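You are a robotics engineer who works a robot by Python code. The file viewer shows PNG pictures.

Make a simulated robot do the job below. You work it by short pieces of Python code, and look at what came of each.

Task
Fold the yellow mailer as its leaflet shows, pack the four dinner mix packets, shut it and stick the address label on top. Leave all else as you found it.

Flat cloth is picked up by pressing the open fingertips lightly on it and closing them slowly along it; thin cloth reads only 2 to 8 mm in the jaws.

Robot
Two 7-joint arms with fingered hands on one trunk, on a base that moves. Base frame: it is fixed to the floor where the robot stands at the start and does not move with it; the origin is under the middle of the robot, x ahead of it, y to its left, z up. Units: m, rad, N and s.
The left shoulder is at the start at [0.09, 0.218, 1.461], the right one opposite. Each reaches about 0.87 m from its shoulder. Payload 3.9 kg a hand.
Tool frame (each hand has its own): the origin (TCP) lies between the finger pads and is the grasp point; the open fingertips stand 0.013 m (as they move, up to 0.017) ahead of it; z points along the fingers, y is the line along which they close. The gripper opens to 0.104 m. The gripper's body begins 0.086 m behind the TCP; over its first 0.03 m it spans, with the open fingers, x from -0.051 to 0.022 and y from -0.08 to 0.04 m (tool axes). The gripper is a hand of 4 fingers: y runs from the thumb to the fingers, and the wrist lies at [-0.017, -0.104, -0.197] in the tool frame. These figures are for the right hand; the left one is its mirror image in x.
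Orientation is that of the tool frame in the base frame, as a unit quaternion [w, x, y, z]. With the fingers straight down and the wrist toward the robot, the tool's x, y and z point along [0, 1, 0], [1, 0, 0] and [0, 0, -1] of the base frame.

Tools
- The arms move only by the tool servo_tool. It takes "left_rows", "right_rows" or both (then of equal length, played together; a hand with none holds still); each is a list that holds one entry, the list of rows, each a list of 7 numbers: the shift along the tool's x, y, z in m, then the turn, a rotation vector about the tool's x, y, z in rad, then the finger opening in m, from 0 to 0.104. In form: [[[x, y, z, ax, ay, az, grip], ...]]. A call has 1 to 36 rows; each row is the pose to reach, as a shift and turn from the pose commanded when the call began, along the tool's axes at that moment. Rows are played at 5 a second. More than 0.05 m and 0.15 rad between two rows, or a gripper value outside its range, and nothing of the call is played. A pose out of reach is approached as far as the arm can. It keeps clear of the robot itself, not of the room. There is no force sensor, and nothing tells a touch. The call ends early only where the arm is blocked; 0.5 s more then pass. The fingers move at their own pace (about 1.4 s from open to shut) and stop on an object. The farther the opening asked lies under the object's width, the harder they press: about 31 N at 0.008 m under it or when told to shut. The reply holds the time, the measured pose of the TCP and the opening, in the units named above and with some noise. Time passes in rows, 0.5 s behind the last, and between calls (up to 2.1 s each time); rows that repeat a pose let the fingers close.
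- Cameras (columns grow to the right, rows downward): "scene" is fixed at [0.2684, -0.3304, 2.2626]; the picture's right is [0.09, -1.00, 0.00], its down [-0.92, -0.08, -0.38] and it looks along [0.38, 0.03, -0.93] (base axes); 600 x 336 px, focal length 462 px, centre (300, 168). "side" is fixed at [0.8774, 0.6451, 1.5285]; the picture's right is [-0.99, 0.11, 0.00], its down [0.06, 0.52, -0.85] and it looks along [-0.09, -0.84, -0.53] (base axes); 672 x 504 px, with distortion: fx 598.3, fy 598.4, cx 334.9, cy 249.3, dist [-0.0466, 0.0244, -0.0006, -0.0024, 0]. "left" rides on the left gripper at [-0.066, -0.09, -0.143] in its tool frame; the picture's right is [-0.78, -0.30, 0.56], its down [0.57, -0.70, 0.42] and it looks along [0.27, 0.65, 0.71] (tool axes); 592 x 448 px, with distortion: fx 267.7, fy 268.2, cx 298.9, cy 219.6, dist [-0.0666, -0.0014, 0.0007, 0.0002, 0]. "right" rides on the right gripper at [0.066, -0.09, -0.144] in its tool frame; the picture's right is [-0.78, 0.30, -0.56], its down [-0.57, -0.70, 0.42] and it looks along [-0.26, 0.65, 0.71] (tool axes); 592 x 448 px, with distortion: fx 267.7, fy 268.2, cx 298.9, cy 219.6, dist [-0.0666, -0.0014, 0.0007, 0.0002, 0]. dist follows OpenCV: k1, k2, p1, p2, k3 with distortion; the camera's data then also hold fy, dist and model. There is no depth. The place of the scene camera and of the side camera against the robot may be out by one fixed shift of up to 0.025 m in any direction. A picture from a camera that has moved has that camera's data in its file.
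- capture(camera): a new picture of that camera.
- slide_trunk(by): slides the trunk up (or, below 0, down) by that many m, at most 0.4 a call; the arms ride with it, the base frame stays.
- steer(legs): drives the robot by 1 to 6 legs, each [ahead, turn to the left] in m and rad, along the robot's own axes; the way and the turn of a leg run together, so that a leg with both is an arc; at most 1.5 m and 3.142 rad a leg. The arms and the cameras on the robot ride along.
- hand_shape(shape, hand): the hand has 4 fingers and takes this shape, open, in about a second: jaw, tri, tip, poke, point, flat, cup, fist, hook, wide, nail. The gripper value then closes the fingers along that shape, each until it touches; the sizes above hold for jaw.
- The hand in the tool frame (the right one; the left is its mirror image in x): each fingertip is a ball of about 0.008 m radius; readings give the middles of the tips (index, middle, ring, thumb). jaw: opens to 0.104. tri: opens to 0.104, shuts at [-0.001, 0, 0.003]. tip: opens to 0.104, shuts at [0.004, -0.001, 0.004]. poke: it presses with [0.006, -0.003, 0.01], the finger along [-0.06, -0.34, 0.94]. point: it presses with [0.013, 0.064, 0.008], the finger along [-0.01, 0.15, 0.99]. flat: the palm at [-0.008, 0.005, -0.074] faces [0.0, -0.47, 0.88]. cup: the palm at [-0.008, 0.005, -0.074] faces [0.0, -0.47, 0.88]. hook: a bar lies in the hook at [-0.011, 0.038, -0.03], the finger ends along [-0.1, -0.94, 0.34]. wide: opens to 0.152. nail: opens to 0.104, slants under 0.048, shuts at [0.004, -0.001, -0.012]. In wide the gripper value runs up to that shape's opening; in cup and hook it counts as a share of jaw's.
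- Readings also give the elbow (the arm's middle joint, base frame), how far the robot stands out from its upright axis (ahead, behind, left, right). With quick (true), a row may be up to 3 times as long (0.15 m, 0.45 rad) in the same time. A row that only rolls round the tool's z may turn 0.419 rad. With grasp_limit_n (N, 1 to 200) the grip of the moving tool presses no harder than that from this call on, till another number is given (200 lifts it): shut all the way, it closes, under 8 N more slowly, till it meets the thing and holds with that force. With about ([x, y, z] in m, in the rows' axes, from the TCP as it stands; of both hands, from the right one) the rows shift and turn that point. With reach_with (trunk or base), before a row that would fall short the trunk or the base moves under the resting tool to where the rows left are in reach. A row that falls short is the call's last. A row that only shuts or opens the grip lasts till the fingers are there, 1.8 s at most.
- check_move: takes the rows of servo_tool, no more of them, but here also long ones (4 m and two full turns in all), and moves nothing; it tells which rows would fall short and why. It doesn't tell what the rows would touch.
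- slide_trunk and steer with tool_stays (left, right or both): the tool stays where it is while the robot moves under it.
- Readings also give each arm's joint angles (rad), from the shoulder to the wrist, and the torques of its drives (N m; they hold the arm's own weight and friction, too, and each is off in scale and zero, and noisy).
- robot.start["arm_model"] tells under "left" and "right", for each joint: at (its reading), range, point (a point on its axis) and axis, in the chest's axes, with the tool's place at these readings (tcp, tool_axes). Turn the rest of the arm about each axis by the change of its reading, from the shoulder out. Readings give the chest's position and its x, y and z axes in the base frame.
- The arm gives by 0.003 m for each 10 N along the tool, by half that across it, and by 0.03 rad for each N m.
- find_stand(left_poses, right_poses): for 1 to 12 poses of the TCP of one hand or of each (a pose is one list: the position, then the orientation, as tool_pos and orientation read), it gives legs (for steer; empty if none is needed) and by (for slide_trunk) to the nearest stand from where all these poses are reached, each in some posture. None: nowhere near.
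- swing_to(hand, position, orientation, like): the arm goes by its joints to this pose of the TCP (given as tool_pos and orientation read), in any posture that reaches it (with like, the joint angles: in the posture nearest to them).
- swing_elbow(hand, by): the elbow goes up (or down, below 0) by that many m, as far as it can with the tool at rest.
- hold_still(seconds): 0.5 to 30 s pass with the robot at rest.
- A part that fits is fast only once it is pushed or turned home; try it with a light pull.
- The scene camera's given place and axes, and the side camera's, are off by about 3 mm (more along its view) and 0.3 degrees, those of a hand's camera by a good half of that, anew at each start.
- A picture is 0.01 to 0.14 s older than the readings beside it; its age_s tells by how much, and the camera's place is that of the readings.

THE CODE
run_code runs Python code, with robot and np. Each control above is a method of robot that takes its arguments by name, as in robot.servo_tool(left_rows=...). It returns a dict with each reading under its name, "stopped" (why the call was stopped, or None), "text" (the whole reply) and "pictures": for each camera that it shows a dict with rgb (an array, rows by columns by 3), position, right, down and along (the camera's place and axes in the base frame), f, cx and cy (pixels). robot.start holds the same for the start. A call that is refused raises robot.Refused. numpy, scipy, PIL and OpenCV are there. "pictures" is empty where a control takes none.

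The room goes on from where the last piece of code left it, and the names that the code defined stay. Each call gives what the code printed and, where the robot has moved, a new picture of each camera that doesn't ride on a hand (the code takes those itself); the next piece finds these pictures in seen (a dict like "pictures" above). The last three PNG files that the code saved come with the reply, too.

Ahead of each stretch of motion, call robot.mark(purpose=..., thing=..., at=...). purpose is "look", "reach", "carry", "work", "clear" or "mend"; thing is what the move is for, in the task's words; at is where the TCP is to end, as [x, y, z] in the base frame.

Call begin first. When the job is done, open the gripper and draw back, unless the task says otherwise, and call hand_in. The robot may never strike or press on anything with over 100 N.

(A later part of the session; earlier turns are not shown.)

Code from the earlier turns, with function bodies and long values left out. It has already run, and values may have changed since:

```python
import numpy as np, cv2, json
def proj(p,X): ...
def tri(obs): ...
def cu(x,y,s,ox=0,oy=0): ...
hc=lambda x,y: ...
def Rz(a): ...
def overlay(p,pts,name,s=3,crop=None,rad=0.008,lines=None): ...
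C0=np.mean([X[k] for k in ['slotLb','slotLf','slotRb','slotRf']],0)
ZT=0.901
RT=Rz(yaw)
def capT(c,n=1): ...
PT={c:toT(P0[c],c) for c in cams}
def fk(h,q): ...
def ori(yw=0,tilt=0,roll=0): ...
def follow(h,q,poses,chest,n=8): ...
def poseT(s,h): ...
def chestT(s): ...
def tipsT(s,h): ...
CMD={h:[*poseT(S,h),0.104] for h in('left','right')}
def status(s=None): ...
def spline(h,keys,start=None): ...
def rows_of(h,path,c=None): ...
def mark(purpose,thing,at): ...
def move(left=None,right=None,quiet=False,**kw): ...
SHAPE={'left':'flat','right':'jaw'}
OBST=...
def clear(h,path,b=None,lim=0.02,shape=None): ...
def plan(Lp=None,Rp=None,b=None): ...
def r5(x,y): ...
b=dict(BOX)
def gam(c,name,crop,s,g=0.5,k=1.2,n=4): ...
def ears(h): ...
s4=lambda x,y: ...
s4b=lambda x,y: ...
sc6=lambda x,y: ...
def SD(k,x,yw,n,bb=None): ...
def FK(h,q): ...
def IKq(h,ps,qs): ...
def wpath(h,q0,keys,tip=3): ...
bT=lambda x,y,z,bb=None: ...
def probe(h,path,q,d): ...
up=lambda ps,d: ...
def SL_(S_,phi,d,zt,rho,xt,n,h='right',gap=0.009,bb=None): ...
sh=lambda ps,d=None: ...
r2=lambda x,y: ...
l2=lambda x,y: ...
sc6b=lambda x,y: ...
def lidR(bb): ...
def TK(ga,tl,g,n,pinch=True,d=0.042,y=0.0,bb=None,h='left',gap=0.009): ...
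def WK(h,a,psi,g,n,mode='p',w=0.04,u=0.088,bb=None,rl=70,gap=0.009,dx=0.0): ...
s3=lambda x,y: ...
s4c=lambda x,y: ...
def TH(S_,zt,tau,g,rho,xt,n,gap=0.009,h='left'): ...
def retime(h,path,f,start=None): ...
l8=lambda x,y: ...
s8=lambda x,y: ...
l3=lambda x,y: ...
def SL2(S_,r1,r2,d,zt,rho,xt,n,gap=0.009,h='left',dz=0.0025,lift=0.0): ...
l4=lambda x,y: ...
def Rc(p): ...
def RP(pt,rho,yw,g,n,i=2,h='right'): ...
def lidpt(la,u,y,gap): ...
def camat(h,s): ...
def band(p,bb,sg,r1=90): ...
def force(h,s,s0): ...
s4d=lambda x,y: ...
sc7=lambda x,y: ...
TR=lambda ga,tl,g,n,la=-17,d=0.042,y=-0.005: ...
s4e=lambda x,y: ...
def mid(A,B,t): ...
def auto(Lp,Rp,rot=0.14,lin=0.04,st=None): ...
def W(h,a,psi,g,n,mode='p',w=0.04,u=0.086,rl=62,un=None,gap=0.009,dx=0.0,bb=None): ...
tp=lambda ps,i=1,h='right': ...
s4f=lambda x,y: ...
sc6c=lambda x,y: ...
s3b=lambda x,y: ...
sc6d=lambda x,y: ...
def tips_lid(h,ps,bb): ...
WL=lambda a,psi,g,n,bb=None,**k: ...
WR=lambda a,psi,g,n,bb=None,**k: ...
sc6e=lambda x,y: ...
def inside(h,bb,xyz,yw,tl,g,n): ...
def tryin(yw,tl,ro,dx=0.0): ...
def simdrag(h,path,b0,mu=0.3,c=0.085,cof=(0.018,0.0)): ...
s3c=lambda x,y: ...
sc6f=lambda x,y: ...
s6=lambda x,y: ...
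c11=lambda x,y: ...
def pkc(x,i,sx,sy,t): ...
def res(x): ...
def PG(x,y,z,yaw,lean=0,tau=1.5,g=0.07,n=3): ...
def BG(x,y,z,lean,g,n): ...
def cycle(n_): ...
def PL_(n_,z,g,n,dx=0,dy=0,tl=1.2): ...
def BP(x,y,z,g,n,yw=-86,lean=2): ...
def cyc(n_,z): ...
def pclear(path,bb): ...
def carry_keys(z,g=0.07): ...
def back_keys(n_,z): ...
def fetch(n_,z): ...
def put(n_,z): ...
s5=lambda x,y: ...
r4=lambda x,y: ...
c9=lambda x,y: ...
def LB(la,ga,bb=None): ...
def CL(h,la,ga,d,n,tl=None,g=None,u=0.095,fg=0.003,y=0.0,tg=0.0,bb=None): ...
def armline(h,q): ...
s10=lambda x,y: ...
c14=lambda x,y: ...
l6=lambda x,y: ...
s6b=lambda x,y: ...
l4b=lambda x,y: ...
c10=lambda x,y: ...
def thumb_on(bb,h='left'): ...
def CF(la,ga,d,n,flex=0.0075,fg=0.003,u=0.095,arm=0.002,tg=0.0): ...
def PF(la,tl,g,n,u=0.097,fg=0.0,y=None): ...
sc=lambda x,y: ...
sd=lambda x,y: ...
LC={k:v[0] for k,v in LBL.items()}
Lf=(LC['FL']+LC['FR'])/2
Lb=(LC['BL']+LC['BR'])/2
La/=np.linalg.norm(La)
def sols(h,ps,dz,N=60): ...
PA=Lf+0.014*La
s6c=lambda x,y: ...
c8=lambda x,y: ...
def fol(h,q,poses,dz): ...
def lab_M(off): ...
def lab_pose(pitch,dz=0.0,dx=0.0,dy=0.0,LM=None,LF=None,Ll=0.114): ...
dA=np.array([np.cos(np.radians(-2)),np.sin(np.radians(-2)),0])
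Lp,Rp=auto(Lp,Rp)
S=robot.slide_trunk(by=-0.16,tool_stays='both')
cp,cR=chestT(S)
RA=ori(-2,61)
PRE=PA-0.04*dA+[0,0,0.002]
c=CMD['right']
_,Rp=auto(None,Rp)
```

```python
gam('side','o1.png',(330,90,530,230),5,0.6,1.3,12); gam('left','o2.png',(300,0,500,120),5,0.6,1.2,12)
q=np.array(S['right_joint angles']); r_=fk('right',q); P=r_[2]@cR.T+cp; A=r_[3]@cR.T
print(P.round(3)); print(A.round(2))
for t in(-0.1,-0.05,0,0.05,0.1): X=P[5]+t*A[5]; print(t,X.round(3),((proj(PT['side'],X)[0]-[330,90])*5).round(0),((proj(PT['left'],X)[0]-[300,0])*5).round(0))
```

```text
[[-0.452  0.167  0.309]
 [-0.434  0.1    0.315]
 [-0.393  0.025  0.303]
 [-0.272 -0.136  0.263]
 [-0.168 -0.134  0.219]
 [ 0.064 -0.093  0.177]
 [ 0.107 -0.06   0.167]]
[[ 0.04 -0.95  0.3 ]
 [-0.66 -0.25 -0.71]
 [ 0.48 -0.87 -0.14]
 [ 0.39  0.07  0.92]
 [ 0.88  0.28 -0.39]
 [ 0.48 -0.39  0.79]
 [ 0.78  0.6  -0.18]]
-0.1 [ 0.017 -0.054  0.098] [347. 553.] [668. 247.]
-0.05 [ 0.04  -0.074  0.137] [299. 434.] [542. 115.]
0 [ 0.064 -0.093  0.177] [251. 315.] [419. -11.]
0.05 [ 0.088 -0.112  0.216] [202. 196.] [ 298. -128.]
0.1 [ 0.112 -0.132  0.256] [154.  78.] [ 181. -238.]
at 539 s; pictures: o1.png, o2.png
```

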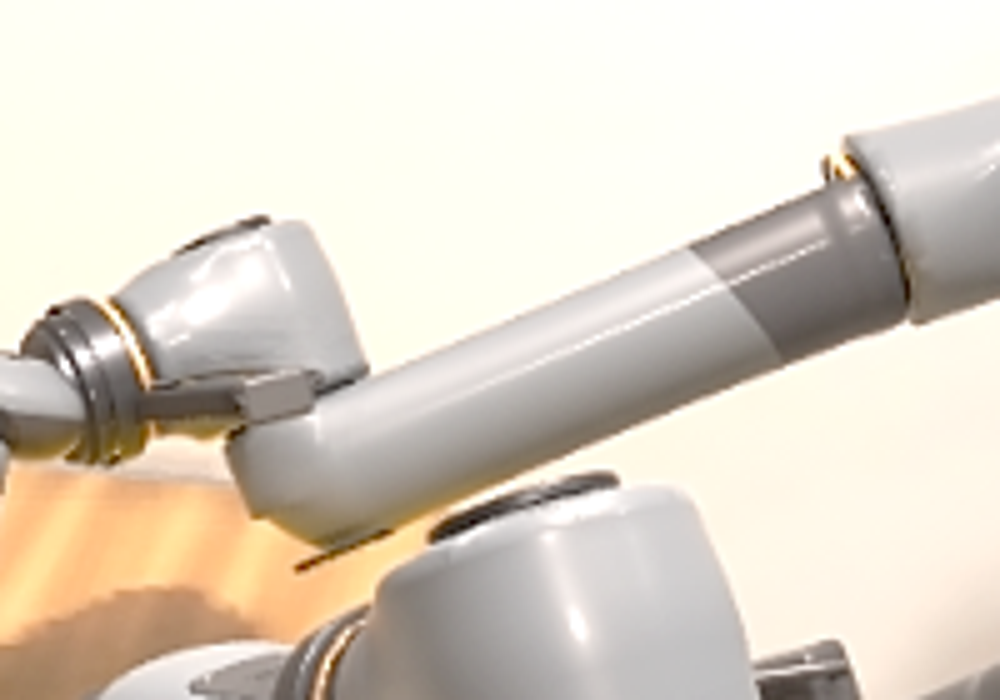

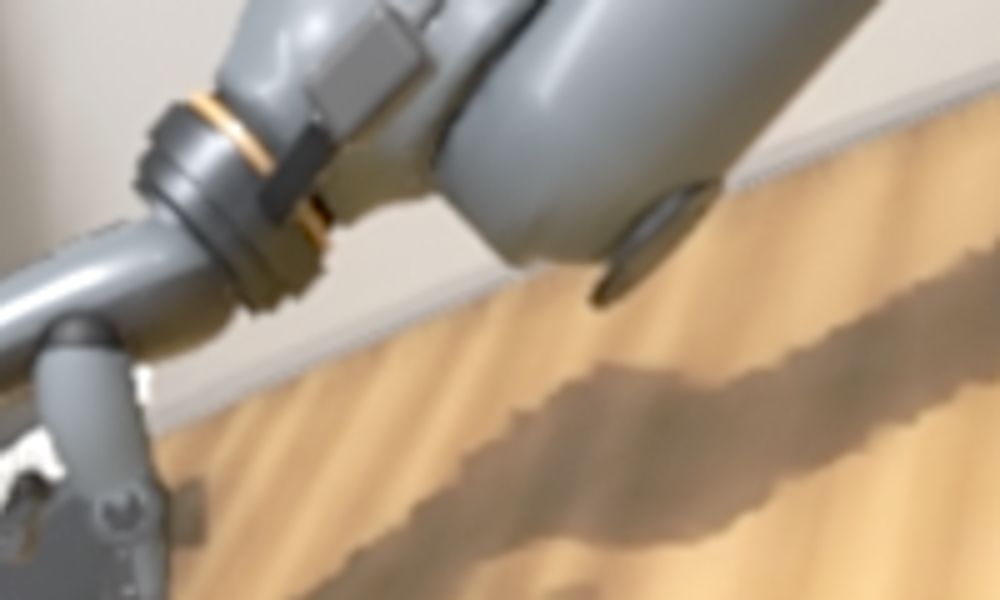

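```python
def hous(h,q):
    r_=fk(h,np.array(q,float)); P=r_[2]@cR.T+cp; A=r_[3]@cR.T; a=A[5]*(1 if h=='right' else HS)
    c1=P[5]-0.06*a; c2=P[5]-0.098*a; c3=P[5]+0.045*a; s=np.sqrt(1-a[2]**2)
    return dict(z=round(min(c1[2]-0.04,c2[2]-0.022*s,P[5][2]-0.048,c3[2]-0.04*s),3),a=a.round(2),f=A[4].round(2),ymin=round(min(c1[1]-0.04,c2[1]-0.022,c3[1]-0.04),3),c=c2.round(3))
HS=1
for o in follow('right',q,[x[:2] for x in Rp]+[(PA,RA)],(cp,cR),2): print(o['q'].round(2),o['P'][3].round(2),hous('right',o['q']))
for yw,tl in[(-2,61),(-10,61),(-18,61),(-10,55)]:
  print(yw,tl)
  for q_ in [(0.86,1.05,-1.13,0.91,1.67,0.52,-0.12),(0.64,0.72,-0.29,0.75,0.48,0.32,0.34),(1.1,1.0,-1.7,0.8,2.0,0.7,0)]:
    qq=IKq('right',(PA,ori(yw,tl)),np.array(q_)); print('  ',qq.round(2),(fk('right',qq)[2]@cR.T+cp)[3].round(2),hous('right',qq))
```

```text
[ 0.77  1.23 -1.1   1.35  0.51  0.36  1.31] [-0.28 -0.14  0.25] {'z': np.float64(0.081), 'a': array([ 0.47, -0.45,  0.76]), 'f': array([ 0.88,  0.28, -0.38]), 'ymin': np.float64(-0.157), 'c': array([ 0.012, -0.053,  0.095])}
[ 0.63  1.21 -0.92  1.39  0.53  0.27  1.15] [-0.3  -0.14  0.23] {'z': np.float64(0.079), 'a': array([ 0.43, -0.56,  0.71]), 'f': array([ 0.9 ,  0.29, -0.32]), 'ymin': np.float64(-0.173), 'c': array([ 0.002, -0.052,  0.094])}
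[ 0.47  1.14 -0.67  1.41  0.52  0.17  0.97] [-0.32 -0.14  0.2 ] {'z': np.float64(0.074), 'a': array([ 0.36, -0.68,  0.64]), 'f': array([ 0.93,  0.27, -0.23]), 'ymin': np.float64(-0.19), 'c': array([-0.005, -0.052,  0.091])}
[ 0.35  1.02 -0.45  1.39  0.45  0.11  0.82] [-0.33 -0.13  0.17] {'z': np.float64(0.067), 'a': array([ 0.26, -0.77,  0.58]), 'f': array([ 0.97,  0.21, -0.14]), 'ymin': np.float64(-0.206), 'c': array([-0.006, -0.055,  0.084])}
[ 0.3   0.91 -0.31  1.35  0.38  0.1   0.71] [-0.33 -0.11  0.14] {'z': np.float64(0.057), 'a': array([ 0.16, -0.83,  0.54]), 'f': array([ 0.99,  0.14, -0.09]), 'ymin': np.float64(-0.219), 'c': array([-0.003, -0.06 ,  0.076])}
[ 0.29  0.82 -0.22  1.3   0.33  0.11  0.62] [-0.33 -0.1   0.13] {'z': np.float64(0.047), 'a': array([ 0.09, -0.86,  0.5 ]), 'f': array([ 1.  ,  0.07, -0.06]), 'ymin': np.float64(-0.23), 'c': array([ 0.002, -0.067,  0.068])}
[ 0.3   0.75 -0.14  1.23  0.29  0.14  0.54] [-0.33 -0.09  0.12] {'z': np.float64(0.038), 'a': array([ 0.02, -0.89,  0.46]), 'f': array([ 1.  , -0.  , -0.05]), 'ymin': np.float64(-0.243), 'c': array([ 0.009, -0.076,  0.06 ])}
[ 0.33  0.7  -0.09  1.16  0.27  0.18  0.47] [-0.32 -0.08  0.11] {'z': np.float64(0.029), 'a': array([-0.03, -0.9 ,  0.43]), 'f': array([ 1.  , -0.06, -0.06]), 'ymin': np.float64(-0.253), 'c': array([ 0.017, -0.084,  0.053])}
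[ 0.36  0.68 -0.07  1.1   0.27  0.21  0.43] [-0.31 -0.07  0.11] {'z': np.float64(0.024), 'a': array([-0.07, -0.91,  0.4 ]), 'f': array([ 0.99, -0.1 , -0.07]), 'ymin': np.float64(-0.26), 'c': array([ 0.024, -0.089,  0.048])}
[ 0.4   0.67 -0.07  1.02  0.27  0.24  0.41] [-0.3  -0.06  0.11] {'z': np.float64(0.021), 'a': array([-0.08, -0.92,  0.39]), 'f': array([ 0.99, -0.12, -0.09]), 'ymin': np.float64(-0.263), 'c': array([ 0.033, -0.092,  0.046])}
[ 0.43  0.67 -0.08  0.98  0.28  0.26  0.4 ] [-0.29 -0.06  0.12] {'z': np.float64(0.02), 'a': array([-0.09, -0.92,  0.38]), 'f': array([ 0.99, -0.14, -0.1 ]), 'ymin': np.float64(-0.264), 'c': array([ 0.04 , -0.093,  0.045])}
[ 0.67  0.67 -0.25  0.63  0.34  0.4   0.42] [-0.24 -0.04  0.15] {'z': np.float64(0.016), 'a': array([-0.09, -0.91,  0.4 ]), 'f': array([ 0.95, -0.19, -0.23]), 'ymin': np.float64(-0.265), 'c': array([ 0.08 , -0.095,  0.041])}
-2 61
   [ 0.86  1.   -1.16  0.84  1.62  0.56 -0.06] [-0.24 -0.09  0.22] {'z': np.float64(0.033), 'a': array([-0.03, -1.  , -0.06]), 'f': array([ 0.91,  0.  , -0.41]), 'ymin': np.float64(-0.269), 'c': array([ 0.074, -0.087,  0.087])}
   [ 0.66  0.7  -0.33  0.67  0.49  0.39  0.34] [-0.24 -0.05  0.16] {'z': np.float64(0.021), 'a': array([-0.08, -0.94,  0.33]), 'f': array([ 0.96, -0.16, -0.23]), 'ymin': np.float64(-0.267), 'c': array([ 0.079, -0.092,  0.048])}
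   [ 1.09  1.01 -1.72  0.82  1.96  0.73  0.01] [-0.21 -0.08  0.26] {'z': np.float64(0.033), 'a': array([-0.04, -1.  ,  0.01]), 'f': array([ 0.83, -0.04, -0.56]), 'ymin': np.float64(-0.269), 'c': array([ 0.075, -0.086,  0.08 ])}
-10 61
   [ 0.82  1.02 -1.01  0.96  1.97  0.54 -0.52] [-0.25 -0.1   0.22] {'z': np.float64(0.024), 'a': array([-0.08, -0.87, -0.49]), 'f': array([ 0.94,  0.09, -0.32]), 'ymin': np.float64(-0.232), 'c': array([ 0.081, -0.068,  0.129])}
   [0.61 0.53 0.05 0.82 0.43 0.2  0.02] [-0.25 -0.02  0.13] {'z': np.float64(0.033), 'a': array([-0.18, -0.98,  0.02]), 'f': array([ 0.98, -0.18, -0.06]), 'ymin': np.float64(-0.237), 'c': array([ 0.09 , -0.057,  0.079])}
   [ 1.11  1.05 -1.65  0.93  2.24  0.73 -0.32] [-0.22 -0.09  0.27] {'z': np.float64(0.029), 'a': array([-0.12, -0.94, -0.31]), 'f': array([ 0.85,  0.06, -0.52]), 'ymin': np.float64(-0.236), 'c': array([ 0.084, -0.061,  0.111])}
-18 61
   [ 0.83  1.01 -0.97  1.    2.24  0.62 -0.82] [-0.24 -0.1   0.22] {'z': np.float64(0.02), 'a': array([-0.11, -0.68, -0.73]), 'f': array([ 0.95,  0.14, -0.28]), 'ymin': np.float64(-0.193), 'c': array([ 0.089, -0.056,  0.152])}
   [ 0.67  0.31  0.42  0.87  0.27  0.12 -0.24] [-0.23  0.03  0.12] {'z': np.float64(0.031), 'a': array([-0.27, -0.93, -0.24]), 'f': array([ 0.96, -0.28,  0.02]), 'ymin': np.float64(-0.205), 'c': array([ 0.104, -0.031,  0.104])}
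   [ 1.13  1.04 -1.61  0.97  2.48  0.78 -0.57] [-0.21 -0.08  0.27] {'z': np.float64(0.023), 'a': array([-0.19, -0.83, -0.53]), 'f': array([ 0.86,  0.12, -0.49]), 'ymin': np.float64(-0.2), 'c': array([ 0.096, -0.042,  0.133])}
-10 55
   [ 0.85  1.08 -1.01  1.01  2.19  0.41 -0.7 ] [-0.25 -0.11  0.24] {'z': np.float64(0.044), 'a': array([-0.11, -0.76, -0.64]), 'f': array([ 0.96,  0.09, -0.27]), 'ymin': np.float64(-0.228), 'c': array([ 0.085, -0.079,  0.167])}
   [0.6  0.53 0.08 0.88 0.38 0.03 0.05] [-0.25 -0.02  0.13] {'z': np.float64(0.056), 'a': array([-0.18, -0.98,  0.05]), 'f': array([ 0.98, -0.18,  0.  ]), 'ymin': np.float64(-0.238), 'c': array([ 0.091, -0.057,  0.099])}
   [ 1.16  1.1  -1.67  0.98  2.35  0.61 -0.4 ] [-0.22 -0.09  0.29] {'z': np.float64(0.049), 'a': array([-0.15, -0.91, -0.39]), 'f': array([ 0.87,  0.07, -0.49]), 'ymin': np.float64(-0.234), 'c': array([ 0.088, -0.064,  0.142])}
at 539 s; pictures: none, as the robot has not moved
```

```python
RA=ori(-6,60.5); dA=np.array([np.cos(np.radians(-6)),np.sin(np.radians(-6)),0]); PRE=PA-0.04*dA+[0,0,0.005]
Rp=spline('right',[(np.array([0.225,-0.08,0.10]),mid(c[1],RA,0.65),0.055,5),(np.array([0.242,-0.16,0.085]),mid(c[1],RA,0.97),0.034,4),(PRE,RA,0.03,2)])
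_,Rp=auto(None,Rp)
O=follow('right',q,[x[:2] for x in Rp]+[(PA,RA)],(cp,cR),2); print([hous('right',o['q'])['z'] for o in O],O[-1]['q'].round(2))
bst=clear('right',Rp,b)
if min(hous('right',o['q'])['z'] for o in O)>0.02 and all(v[0]>0.008 for v in bst.values()):
    mark('reach','address label',PA)
    move(None,Rp); print(hous('right',S['right_joint angles']))
    gam('side','o1.png',(200,120,400,240),5,0.7,1.1,12); gam('right','o2.png',(0,0,592,448),2,0.6,1.1,8)
```

```text
[np.float64(0.082), np.float64(0.082), np.float64(0.08), np.float64(0.075), np.float64(0.067), np.float64(0.059), np.float64(0.05), np.float64(0.042), np.float64(0.034), np.float64(0.029), np.float64(0.027), np.float64(0.025), np.float64(0.021)] [ 0.64  0.57 -0.02  0.69  0.17  0.3   0.36]
  right near: label 16mm(itip@11)
Traceback (most recent call last):
  File "code349", line 7, in <module>
    mark('reach','address label',PA)
    ~~~~^^^^^^^^^^^^^^^^^^^^^^^^^^^^
  File "code12", line 49, in mark
    def mark(purpose,thing,at): robot.mark(purpose=purpose,thing=thing,at=T2W(at).round(3).tolist())
                                                                          ~~~^^^^
  File "code8", line 5, in <lambda>
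    T2W=lambda X:np.array(X,float)@RT.T+O
                 ~~~~~~~~~~~~~~~~~~~~~~^~
ValueError: operands could not be broadcast together with shapes (3,) (13,)
at 539 s; pictures: none, as the robot has not moved
```

```python
import linecache
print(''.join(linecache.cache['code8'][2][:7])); print(C0,ZT)
pw=np.array([0.6423,-0.1032,0.969]); pt=np.array([-0.0684,0.2004,0.068]); print('from log',pw-RT@pt)
pw=np.array([0.8192,-0.1713,0.9467]); pt=np.array([0.121,0.1935,0.0457]); print('from log',pw-RT@pt)
```

```text
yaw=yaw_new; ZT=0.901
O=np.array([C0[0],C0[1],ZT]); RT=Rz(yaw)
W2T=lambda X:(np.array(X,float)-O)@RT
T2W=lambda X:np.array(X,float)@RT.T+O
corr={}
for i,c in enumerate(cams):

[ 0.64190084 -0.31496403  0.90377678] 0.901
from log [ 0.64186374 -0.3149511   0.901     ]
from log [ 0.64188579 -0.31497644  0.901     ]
at 539 s; pictures: none, as the robot has not moved
```

```python
O=np.array([C0[0],C0[1],ZT]); status()
mark('reach','address label',PA)
move(None,Rp); print(hous('right',S['right_joint angles']))
gam('side','o1.png',(200,120,400,240),5,0.7,1.1,12); gam('right','o2.png',(0,0,592,448),2,0.6,1.1,8)
```

```text
t 525.9 stopped None chest [-0.528  0.318  0.309]
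left tri [0.0099 0.3004 0.1499] [-45.   12.1   0.2] w 0.0344 dev [-0.1  0.4 -0.1] [ 0.1 -0.2  0. ] elb [-0.24  0.67  0.49] q [2.108, 1.004, -2.21, 2.124, 0.492, -0.262, 1.655]
   tips [[0.0217, 0.2759, 0.1515], [0.0358, 0.2898, 0.1518], [0.0191, 0.3343, 0.201], [-0.008, 0.3177, 0.1415]]
right tri [0.2146 0.0598 0.1107] [11.4 36.6 32.6] w 0.0933 dev [-0.4 -0.2  0.7] [-0.4  0.4  0.1] elb [-0.27 -0.13  0.26] q [0.841, 1.234, -1.185, 1.335, 0.483, 0.396, 1.388]
   tips [[0.2565, 0.0807, 0.1492], [0.2688, 0.0643, 0.1384], [0.2026, 0.0018, 0.1302], [0.1677, 0.0506, 0.0746]]
t 542.7 stopped None chest [-0.528  0.318  0.309]
left tri [0.008  0.2989 0.1507] [-45.   12.1   0.2] w 0.0344 dev [-2.  -1.1  0.7] [ 0.1 -0.2  0. ] elb [-0.24  0.67  0.49] q [2.108, 1.004, -2.21, 2.126, 0.492, -0.264, 1.656]
   tips [[0.0198, 0.2744, 0.1523], [0.0339, 0.2883, 0.1526], [0.0172, 0.3328, 0.2018], [-0.0099, 0.3162, 0.1423]]
right tri [ 0.2532 -0.1715  0.0841] [-5.3 60.2 -0.5] w 0.0287 dev [-1.5 -0.4  2.4] [-0.2  0.4  0.3] elb [-0.29 -0.04  0.1 ] q [0.419, 0.56, 0.07, 1.047, 0.096, 0.157, 0.403]
   tips [[0.2693, -0.1637, 0.1013], [0.2661, -0.184, 0.1023], [0.1999, -0.1962, 0.1051], [0.244, -0.1706, 0.0622]]
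{'z': np.float64(0.03), 'a': array([-0.14, -0.91,  0.4 ]), 'f': array([ 0.99, -0.16, -0.02]), 'ymin': np.float64(-0.246), 'c': array([ 0.044, -0.076,  0.055])}
at 543 s; pictures: scene, side, o1.png, o2.png
```

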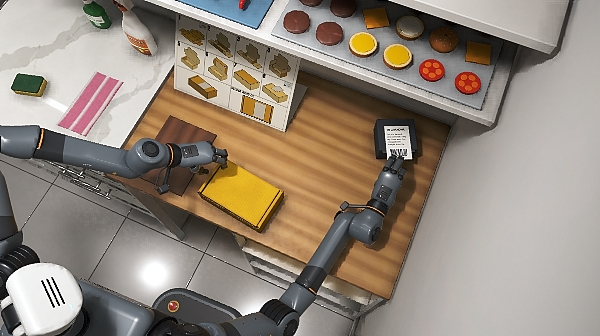

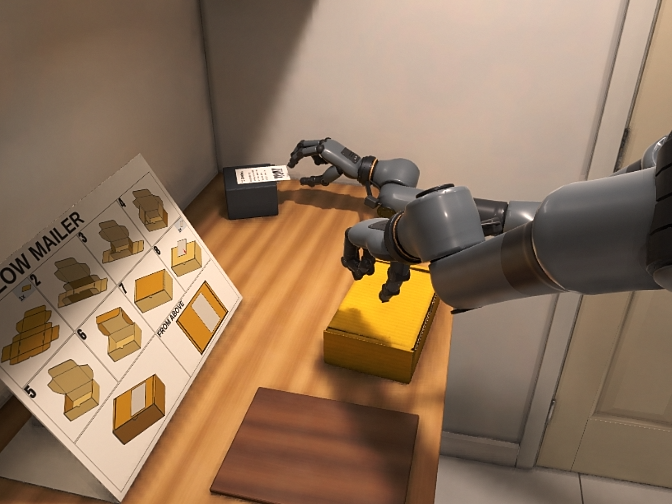

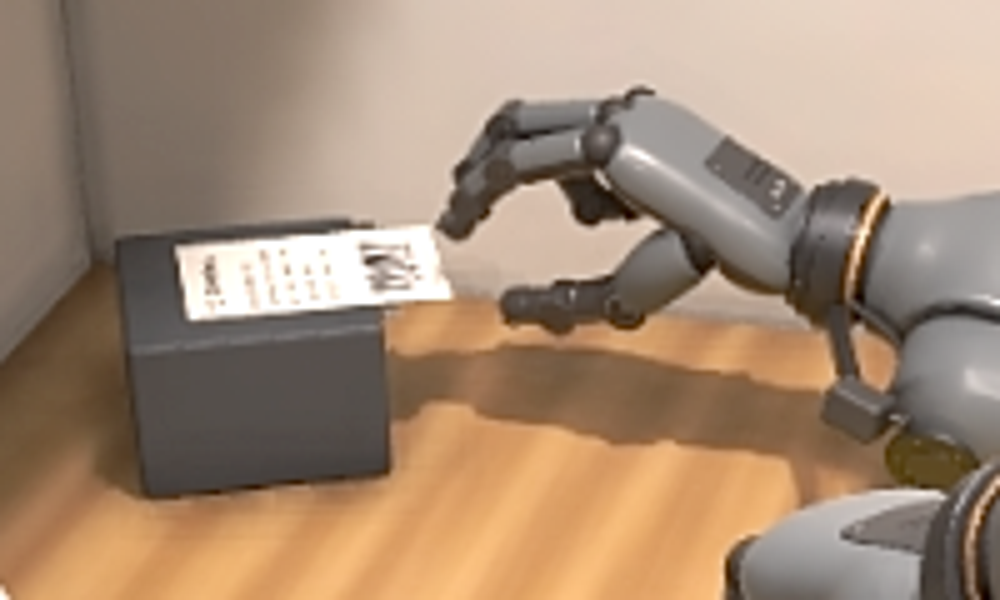

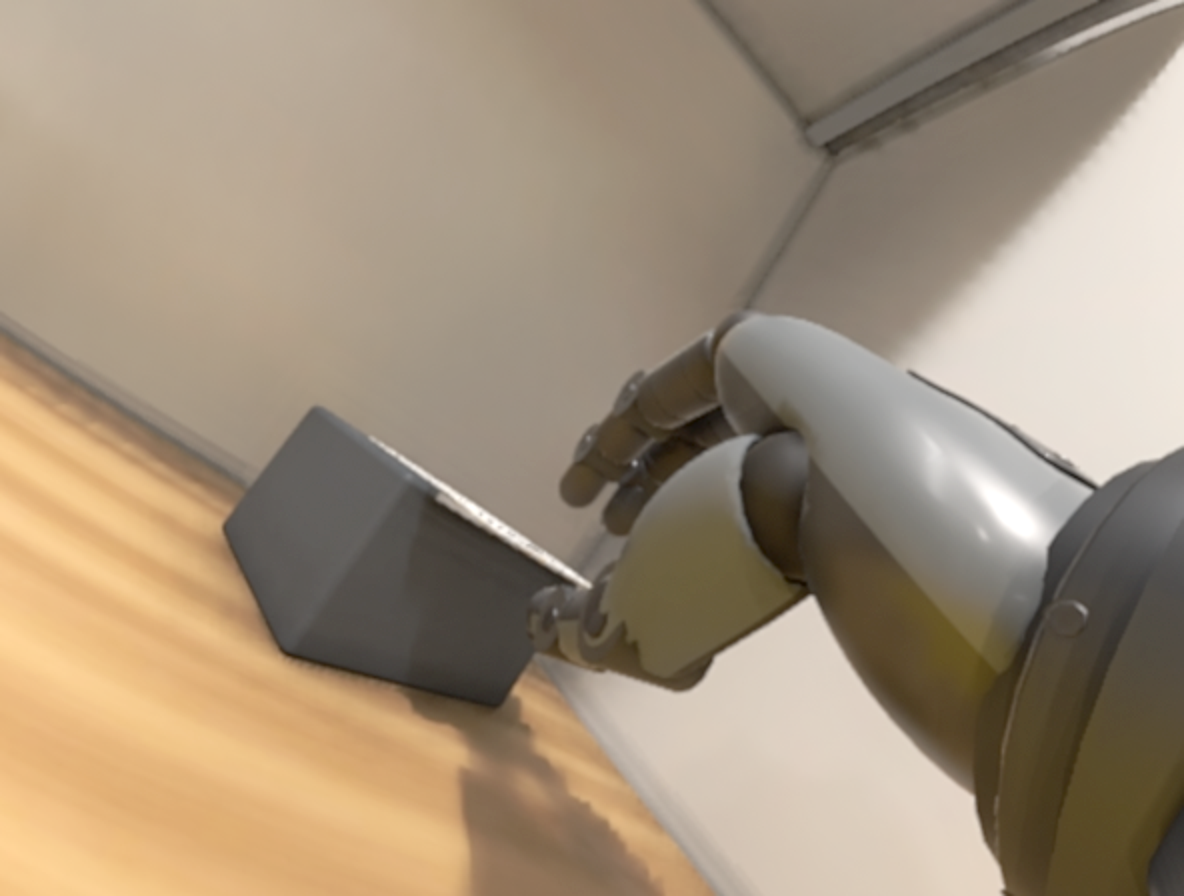

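```python
def lablines(C): 
    return [np.array([C['FL'],C['FR'],C['BR'],C['BL'],C['FL']])]
p=capT('right',16); PT['right']=p
overlay(p,list(LC.values())+list(tipsT(S,'right')),'o1.png',6,(130,190,330,340))
p=capT('side',16); PT['side']=p
overlay(p,list(LC.values())+list(tipsT(S,'right')),'o2.png',8,(220,130,350,225))
print(PT['right']['position'] if 'position' in PT['right'] else PT['right'].keys())
```

```text
[ 0.09189144 -0.09022472  0.0806176 ]
at 543 s; pictures: o1.png, o2.png
```

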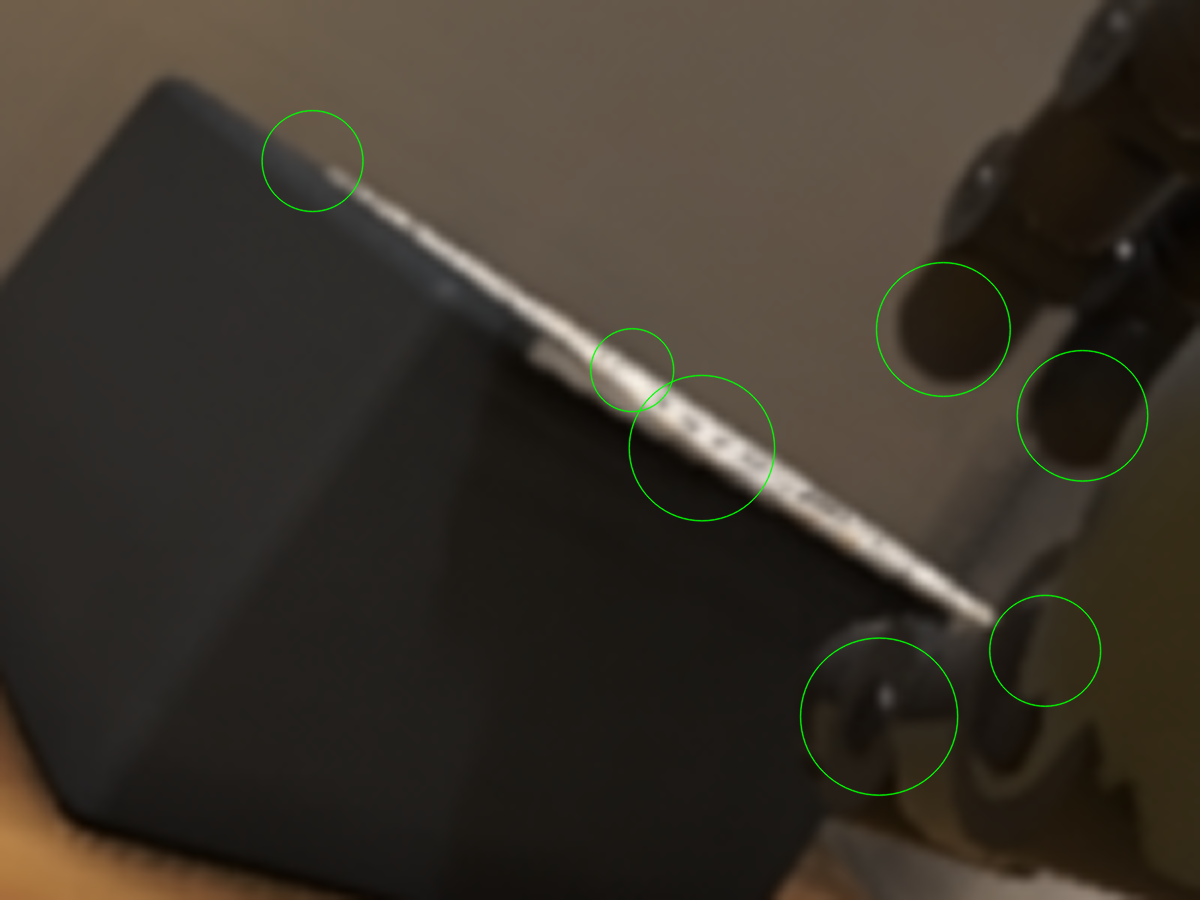

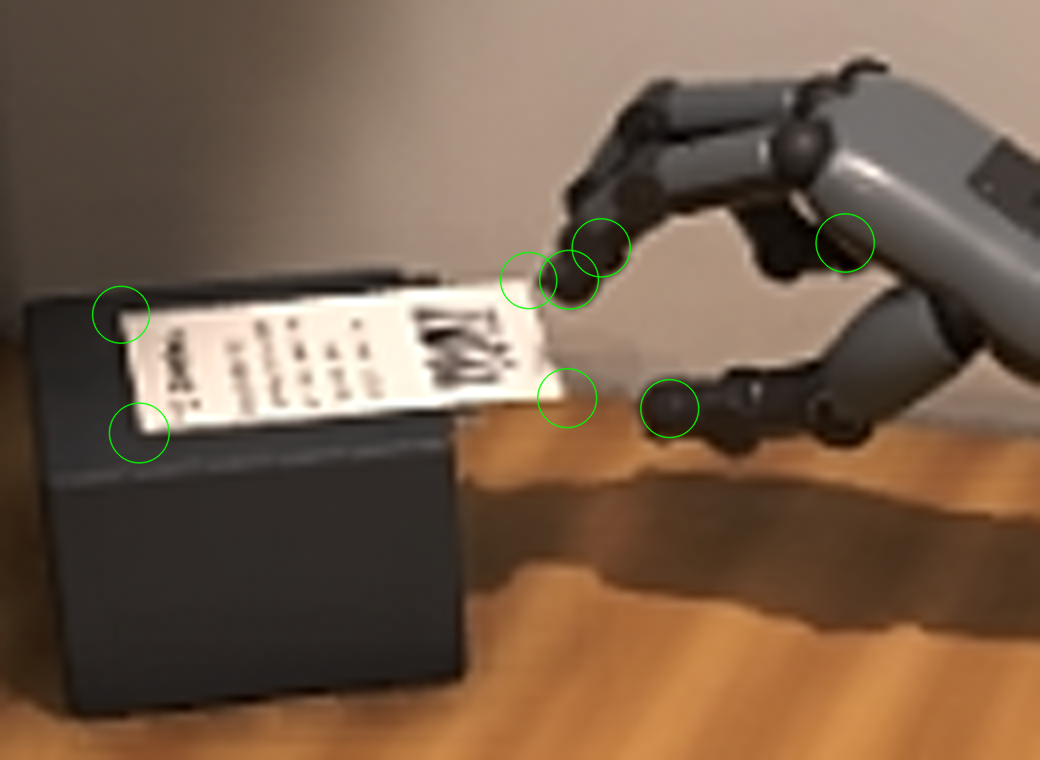

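```python
PG=PA+[0.001,0,-0.0012]
Rp=spline('right',[(PG,RA,0.03,5)])+[(PG,RA,0.0)]
mark('reach','address label',PG)
move(None,Rp,grasp_limit_n=8); print(hous('right',S['right_joint angles']))
p=capT('right',12); PT['right']=p
overlay(p,list(LC.values())+list(tipsT(S,'right')),'o1.png',5,(110,160,350,350))
p=capT('side',12); PT['side']=p
overlay(p,list(LC.values()),'o2.png',8,(220,130,350,225))
gam('scene','o3.png',(360,105,435,190),10,0.8,1.0,12)
```

```text
t 545.5 stopped None chest [-0.528  0.318  0.309]
left tri [0.0078 0.299  0.1508] [-45.   12.1   0.2] w 0.0344 dev [-2.2 -1.   0.8] [ 0.1 -0.2  0. ] elb [-0.24  0.67  0.49] q [2.108, 1.004, -2.21, 2.126, 0.492, -0.264, 1.656]
   tips [[0.0196, 0.2746, 0.1524], [0.0337, 0.2884, 0.1527], [0.017, 0.3329, 0.2019], [-0.0101, 0.3163, 0.1424]]
right tri [ 0.2926 -0.1764  0.0779] [-5.3 60.2 -0.7] w 0.0 dev [-2.9 -1.2  2.4] [-0.3  0.3  0.1] elb [-0.24 -0.03  0.14] q [0.63, 0.579, -0.028, 0.709, 0.159, 0.293, 0.379]
   tips [[0.3006, -0.1703, 0.0828], [0.2996, -0.1883, 0.0837], [0.2391, -0.2005, 0.0993], [0.2908, -0.1768, 0.0699]]
{'z': np.float64(0.024), 'a': array([-0.14, -0.92,  0.37]), 'f': array([ 0.97, -0.21, -0.14]), 'ymin': np.float64(-0.252), 'c': array([ 0.084, -0.081,  0.05 ])}
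at 545 s; pictures: scene, side, o1.png, o2.png, o3.png
```

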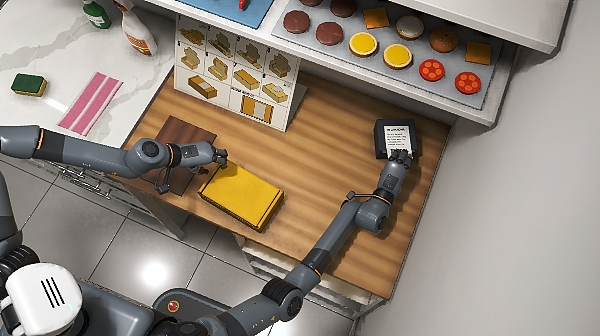

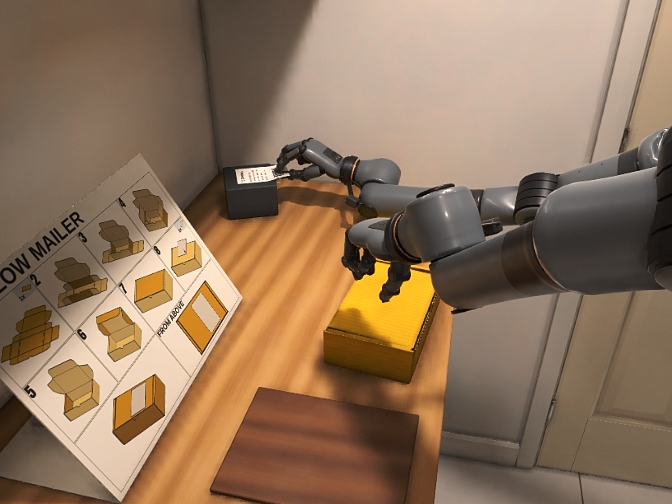

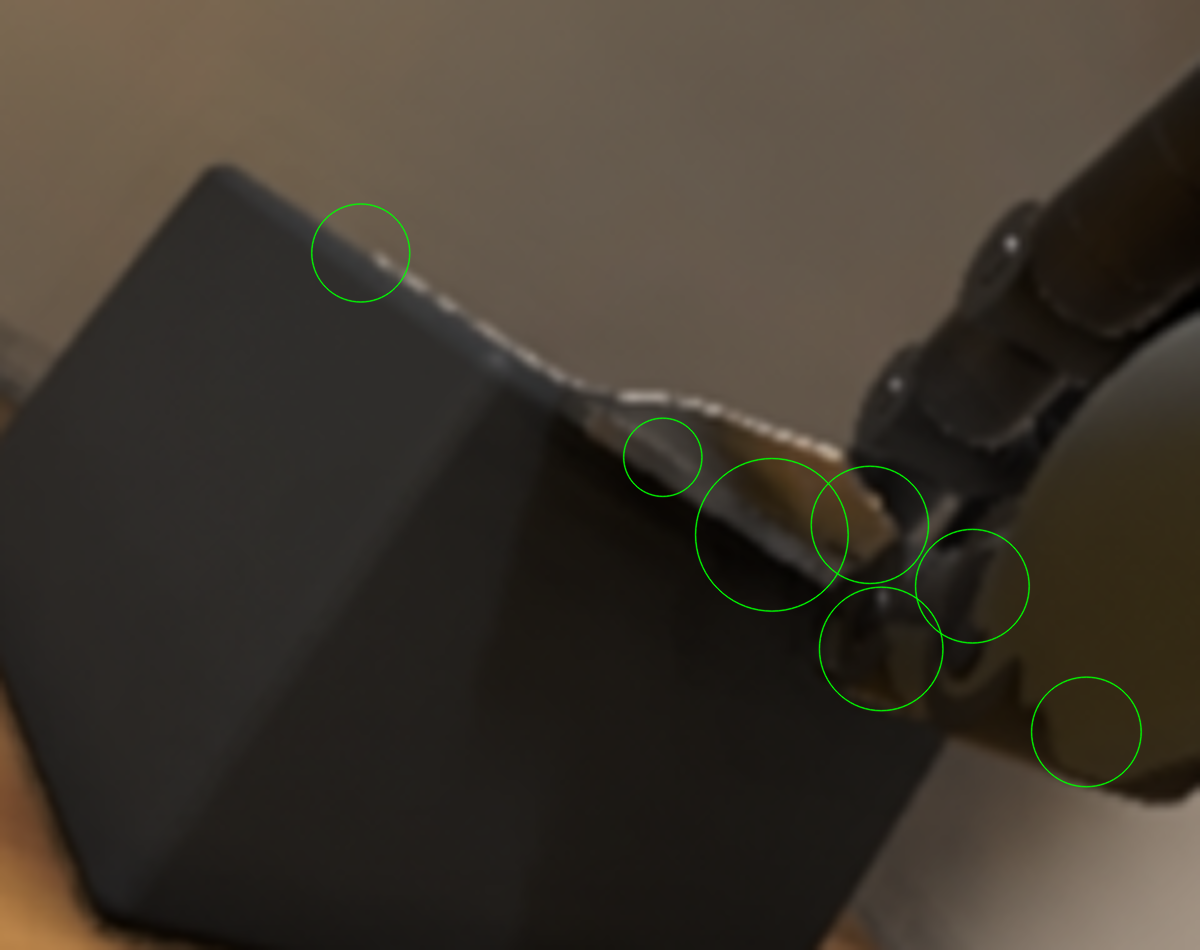

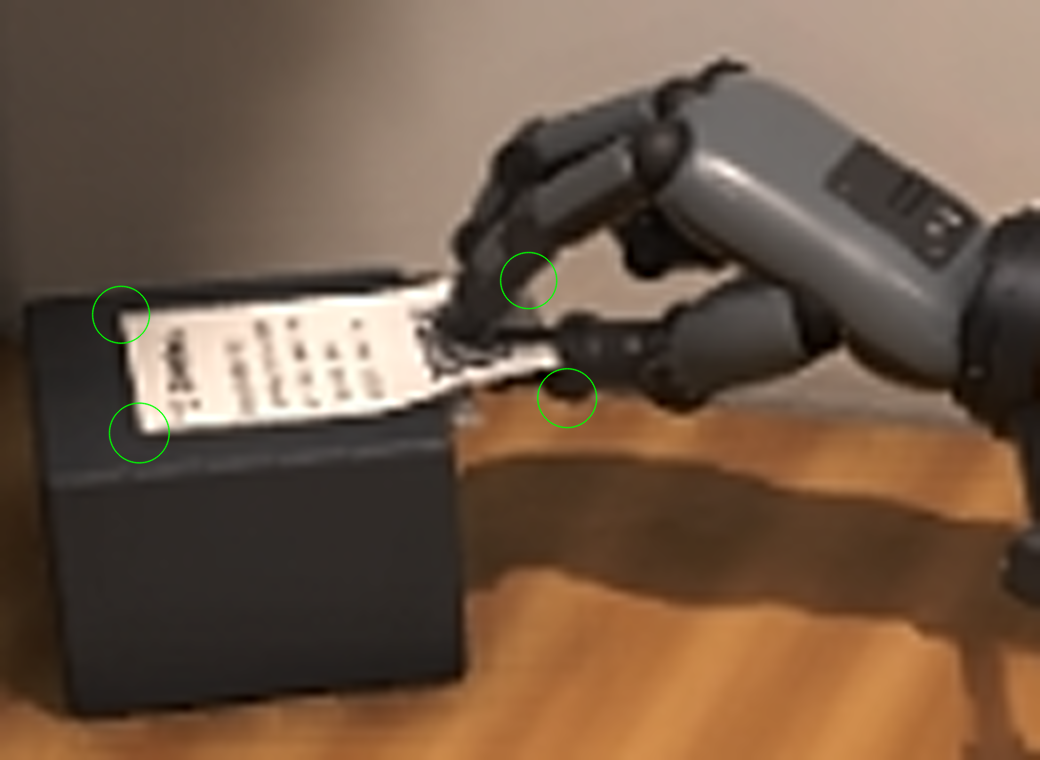

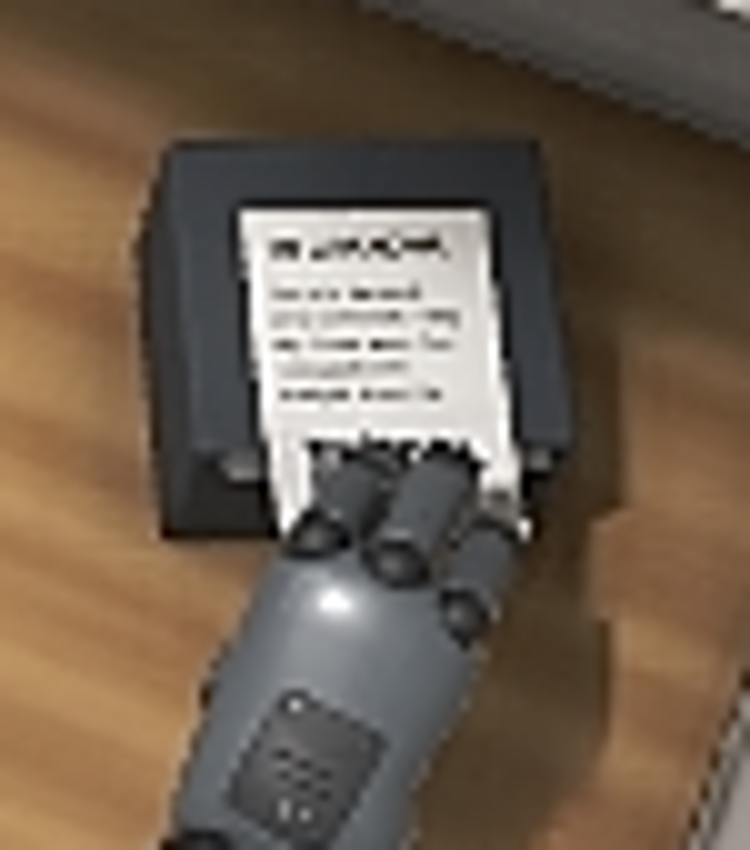

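```python
k1=PG+0.012*La+[0,0,0.028]; k2=PG+0.034*La+[0,0,0.078]; k3=PG+0.03*La+[0,0,0.105]
Rp=spline('right',[(k1,RA,0.0,4),(k2,RA,0.0,5),(k3,ori(-6,64),0.0,3)])
print(robot.check_move(right_rows=[rows_of('right',Rp)])['text'][:100])
mark('carry','address label',k3)
move(None,Rp)
gam('right','o1.png',(0,0,592,448),2,0.6,1.1,8)
gam('side','o2.png',(200,80,360,225),6,0.7,1.1,12)
gam('scene','o3.png',(360,95,440,190),10,0.8,1.0,12)
```

```text
every row is in reach
right fingertips at the last pose, as now bent (base frame): [[0.903, -0.57, 1
t 548.2 stopped None chest [-0.528  0.318  0.309]
left tri [0.0081 0.299  0.1507] [-45.   12.1   0.2] w 0.0344 dev [-1.9 -1.   0.7] [ 0.1 -0.2  0. ] elb [-0.24  0.67  0.49] q [2.108, 1.004, -2.21, 2.126, 0.492, -0.262, 1.656]
   tips [[0.0198, 0.2745, 0.1523], [0.0339, 0.2884, 0.1526], [0.0173, 0.3329, 0.2018], [-0.0099, 0.3163, 0.1423]]
right tri [ 0.322  -0.1632  0.182 ] [-5.3 63.7 -0.5] w 0.0 dev [-0.8 -0.3  1.5] [-0.2  0.4  0.2] elb [-0.22 -0.03  0.16] q [0.726, 0.614, -0.014, 0.808, 0.136, 0.154, 0.403]
   tips [[0.3283, -0.1571, 0.1872], [0.3261, -0.1744, 0.1857], [0.2593, -0.1865, 0.2074], [0.3218, -0.1635, 0.1767]]
at 548 s; pictures: scene, side, o1.png, o2.png, o3.png
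```

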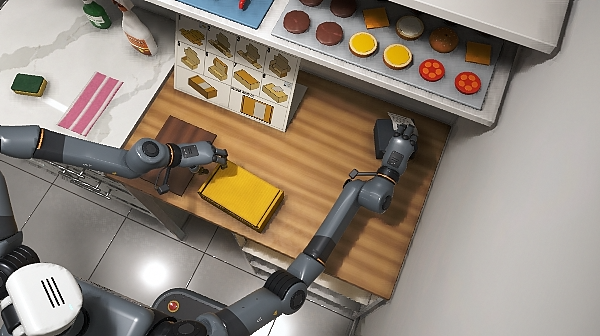

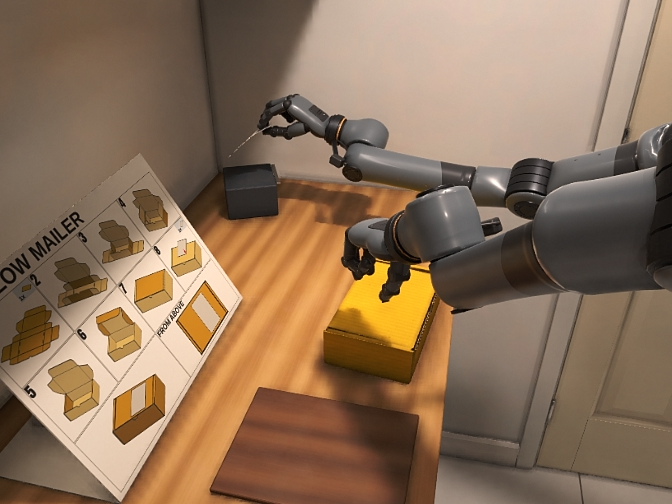

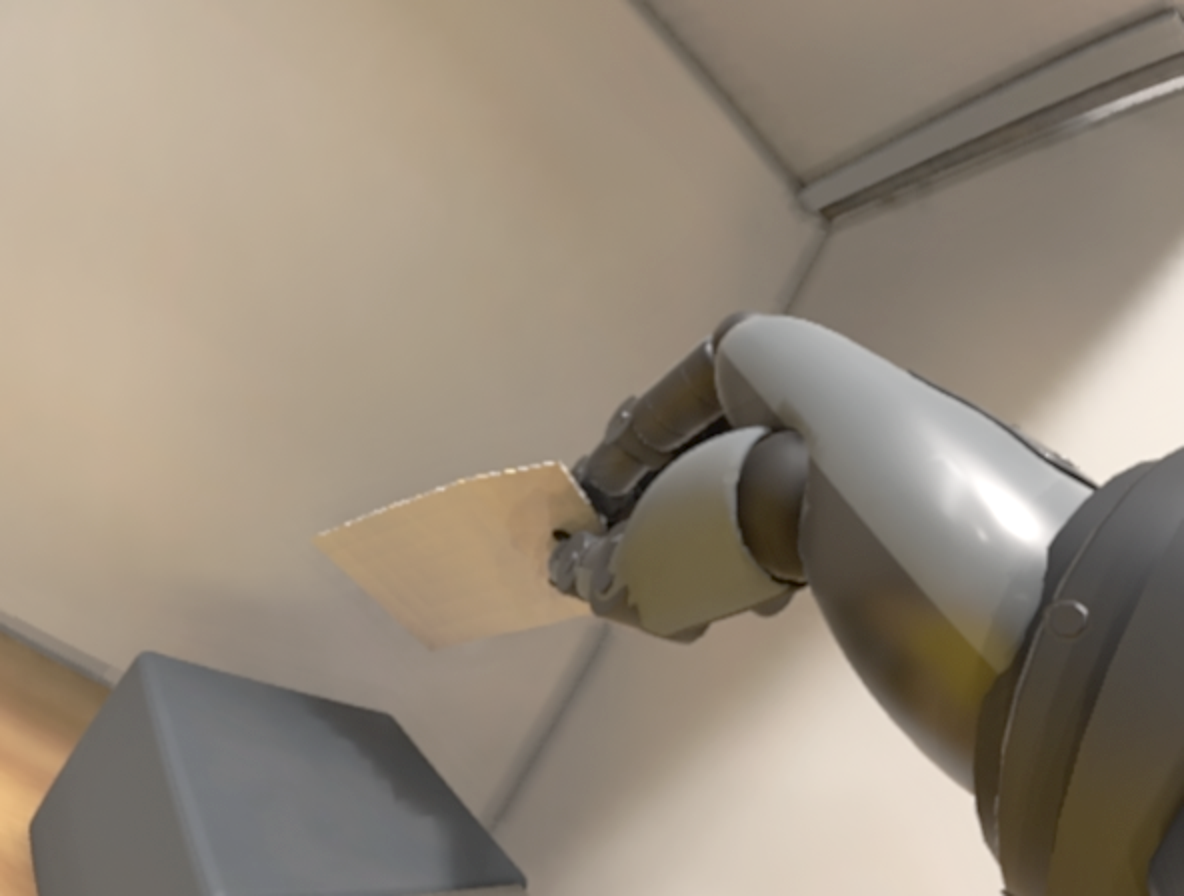

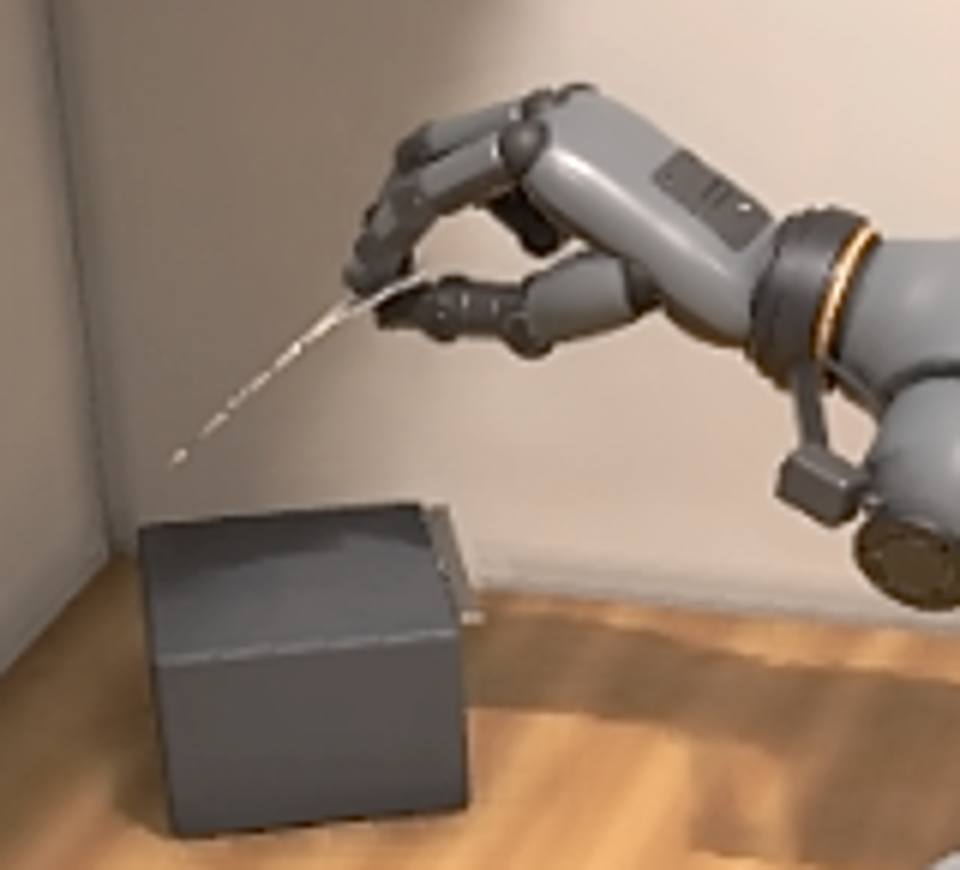

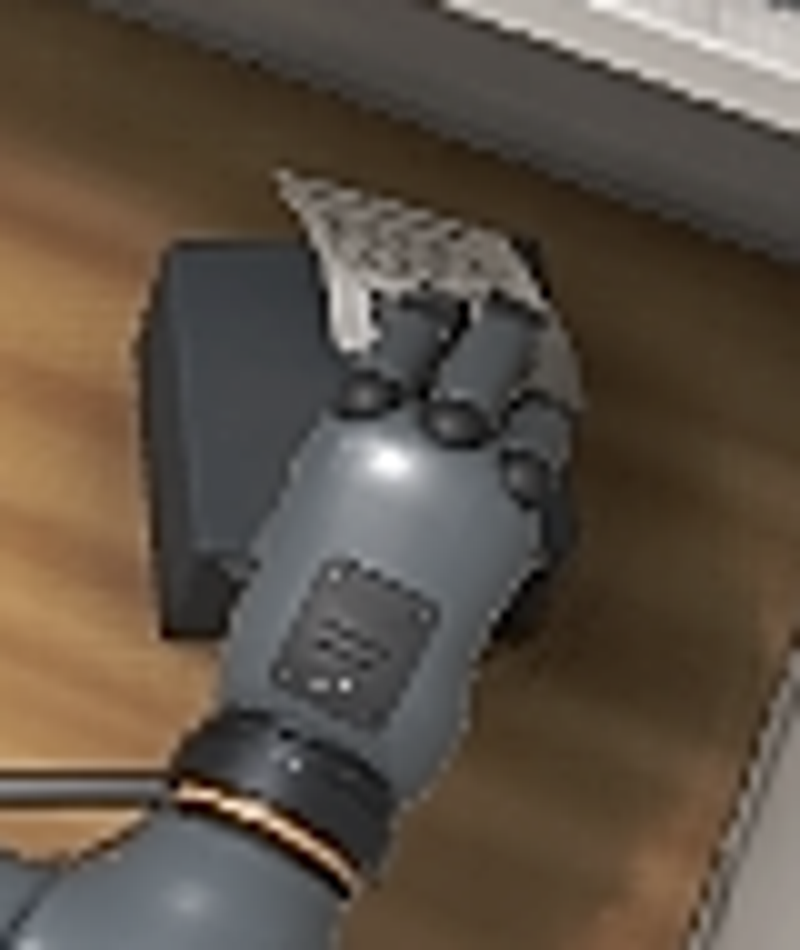

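```python
s10=lambda x,y: cu(x,y,10,360,95); s6d=lambda x,y: cu(x,y,6,200,80)
pt,Rt=poseT(S,'right'); LT={}
for k,obs in [('BL',[(PT['right'],hc(313,540)),(PT['scene'],s10(273,168))]),('BR',[(PT['right'],hc(433,650)),(PT['scene'],s10(510,232))]),('FL',[(PT['right'],hc(559,461)),(PT['side'],s6d(428,277))])]:
    X,r=tri(obs); LT[k]=Rt.T@(X-pt); print(k,X.round(4),r,'tool',LT[k].round(4),'side px',((proj(PT['side'],X)[0]-[200,80])*6).round(0),'scene px',((proj(PT['scene'],X)[0]-[360,95])*10).round(0))
print(np.linalg.norm(LT['BL']-LT['BR']),np.linalg.norm(LT['BL']-LT['FL']))
print(S['right_fingertips'])
```

```text
BL [ 0.3887 -0.0943  0.1326] [array([-2.8, -2. ]), array([0.7, 0.4])] tool [ 0.0754 -0.0176  0.0751] side px [155. 472.] scene px [276. 167.]
BR [ 0.4076 -0.1665  0.1144] [array([-1., -1.]), array([0.3, 0.3])] tool [ 0.0055 -0.0227  0.1066] side px [184. 437.] scene px [508. 230.]
FL [ 0.2994 -0.1322  0.1966] [array([ 3.1, -1.5]), array([-0.4,  0.8])] tool [ 0.0284  0.0018 -0.0295] side px [423. 280.] scene px [335. 357.]
0.07681277562234463 0.11624243464118049
[[0.0066, 0.0072, 0.0028], [-0.0108, 0.0056, 0.003], [-0.0296, -0.004, -0.065], [-0.0003, -0.0048, 0.0022]]
at 548 s; pictures: none, as the robot has not moved
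```

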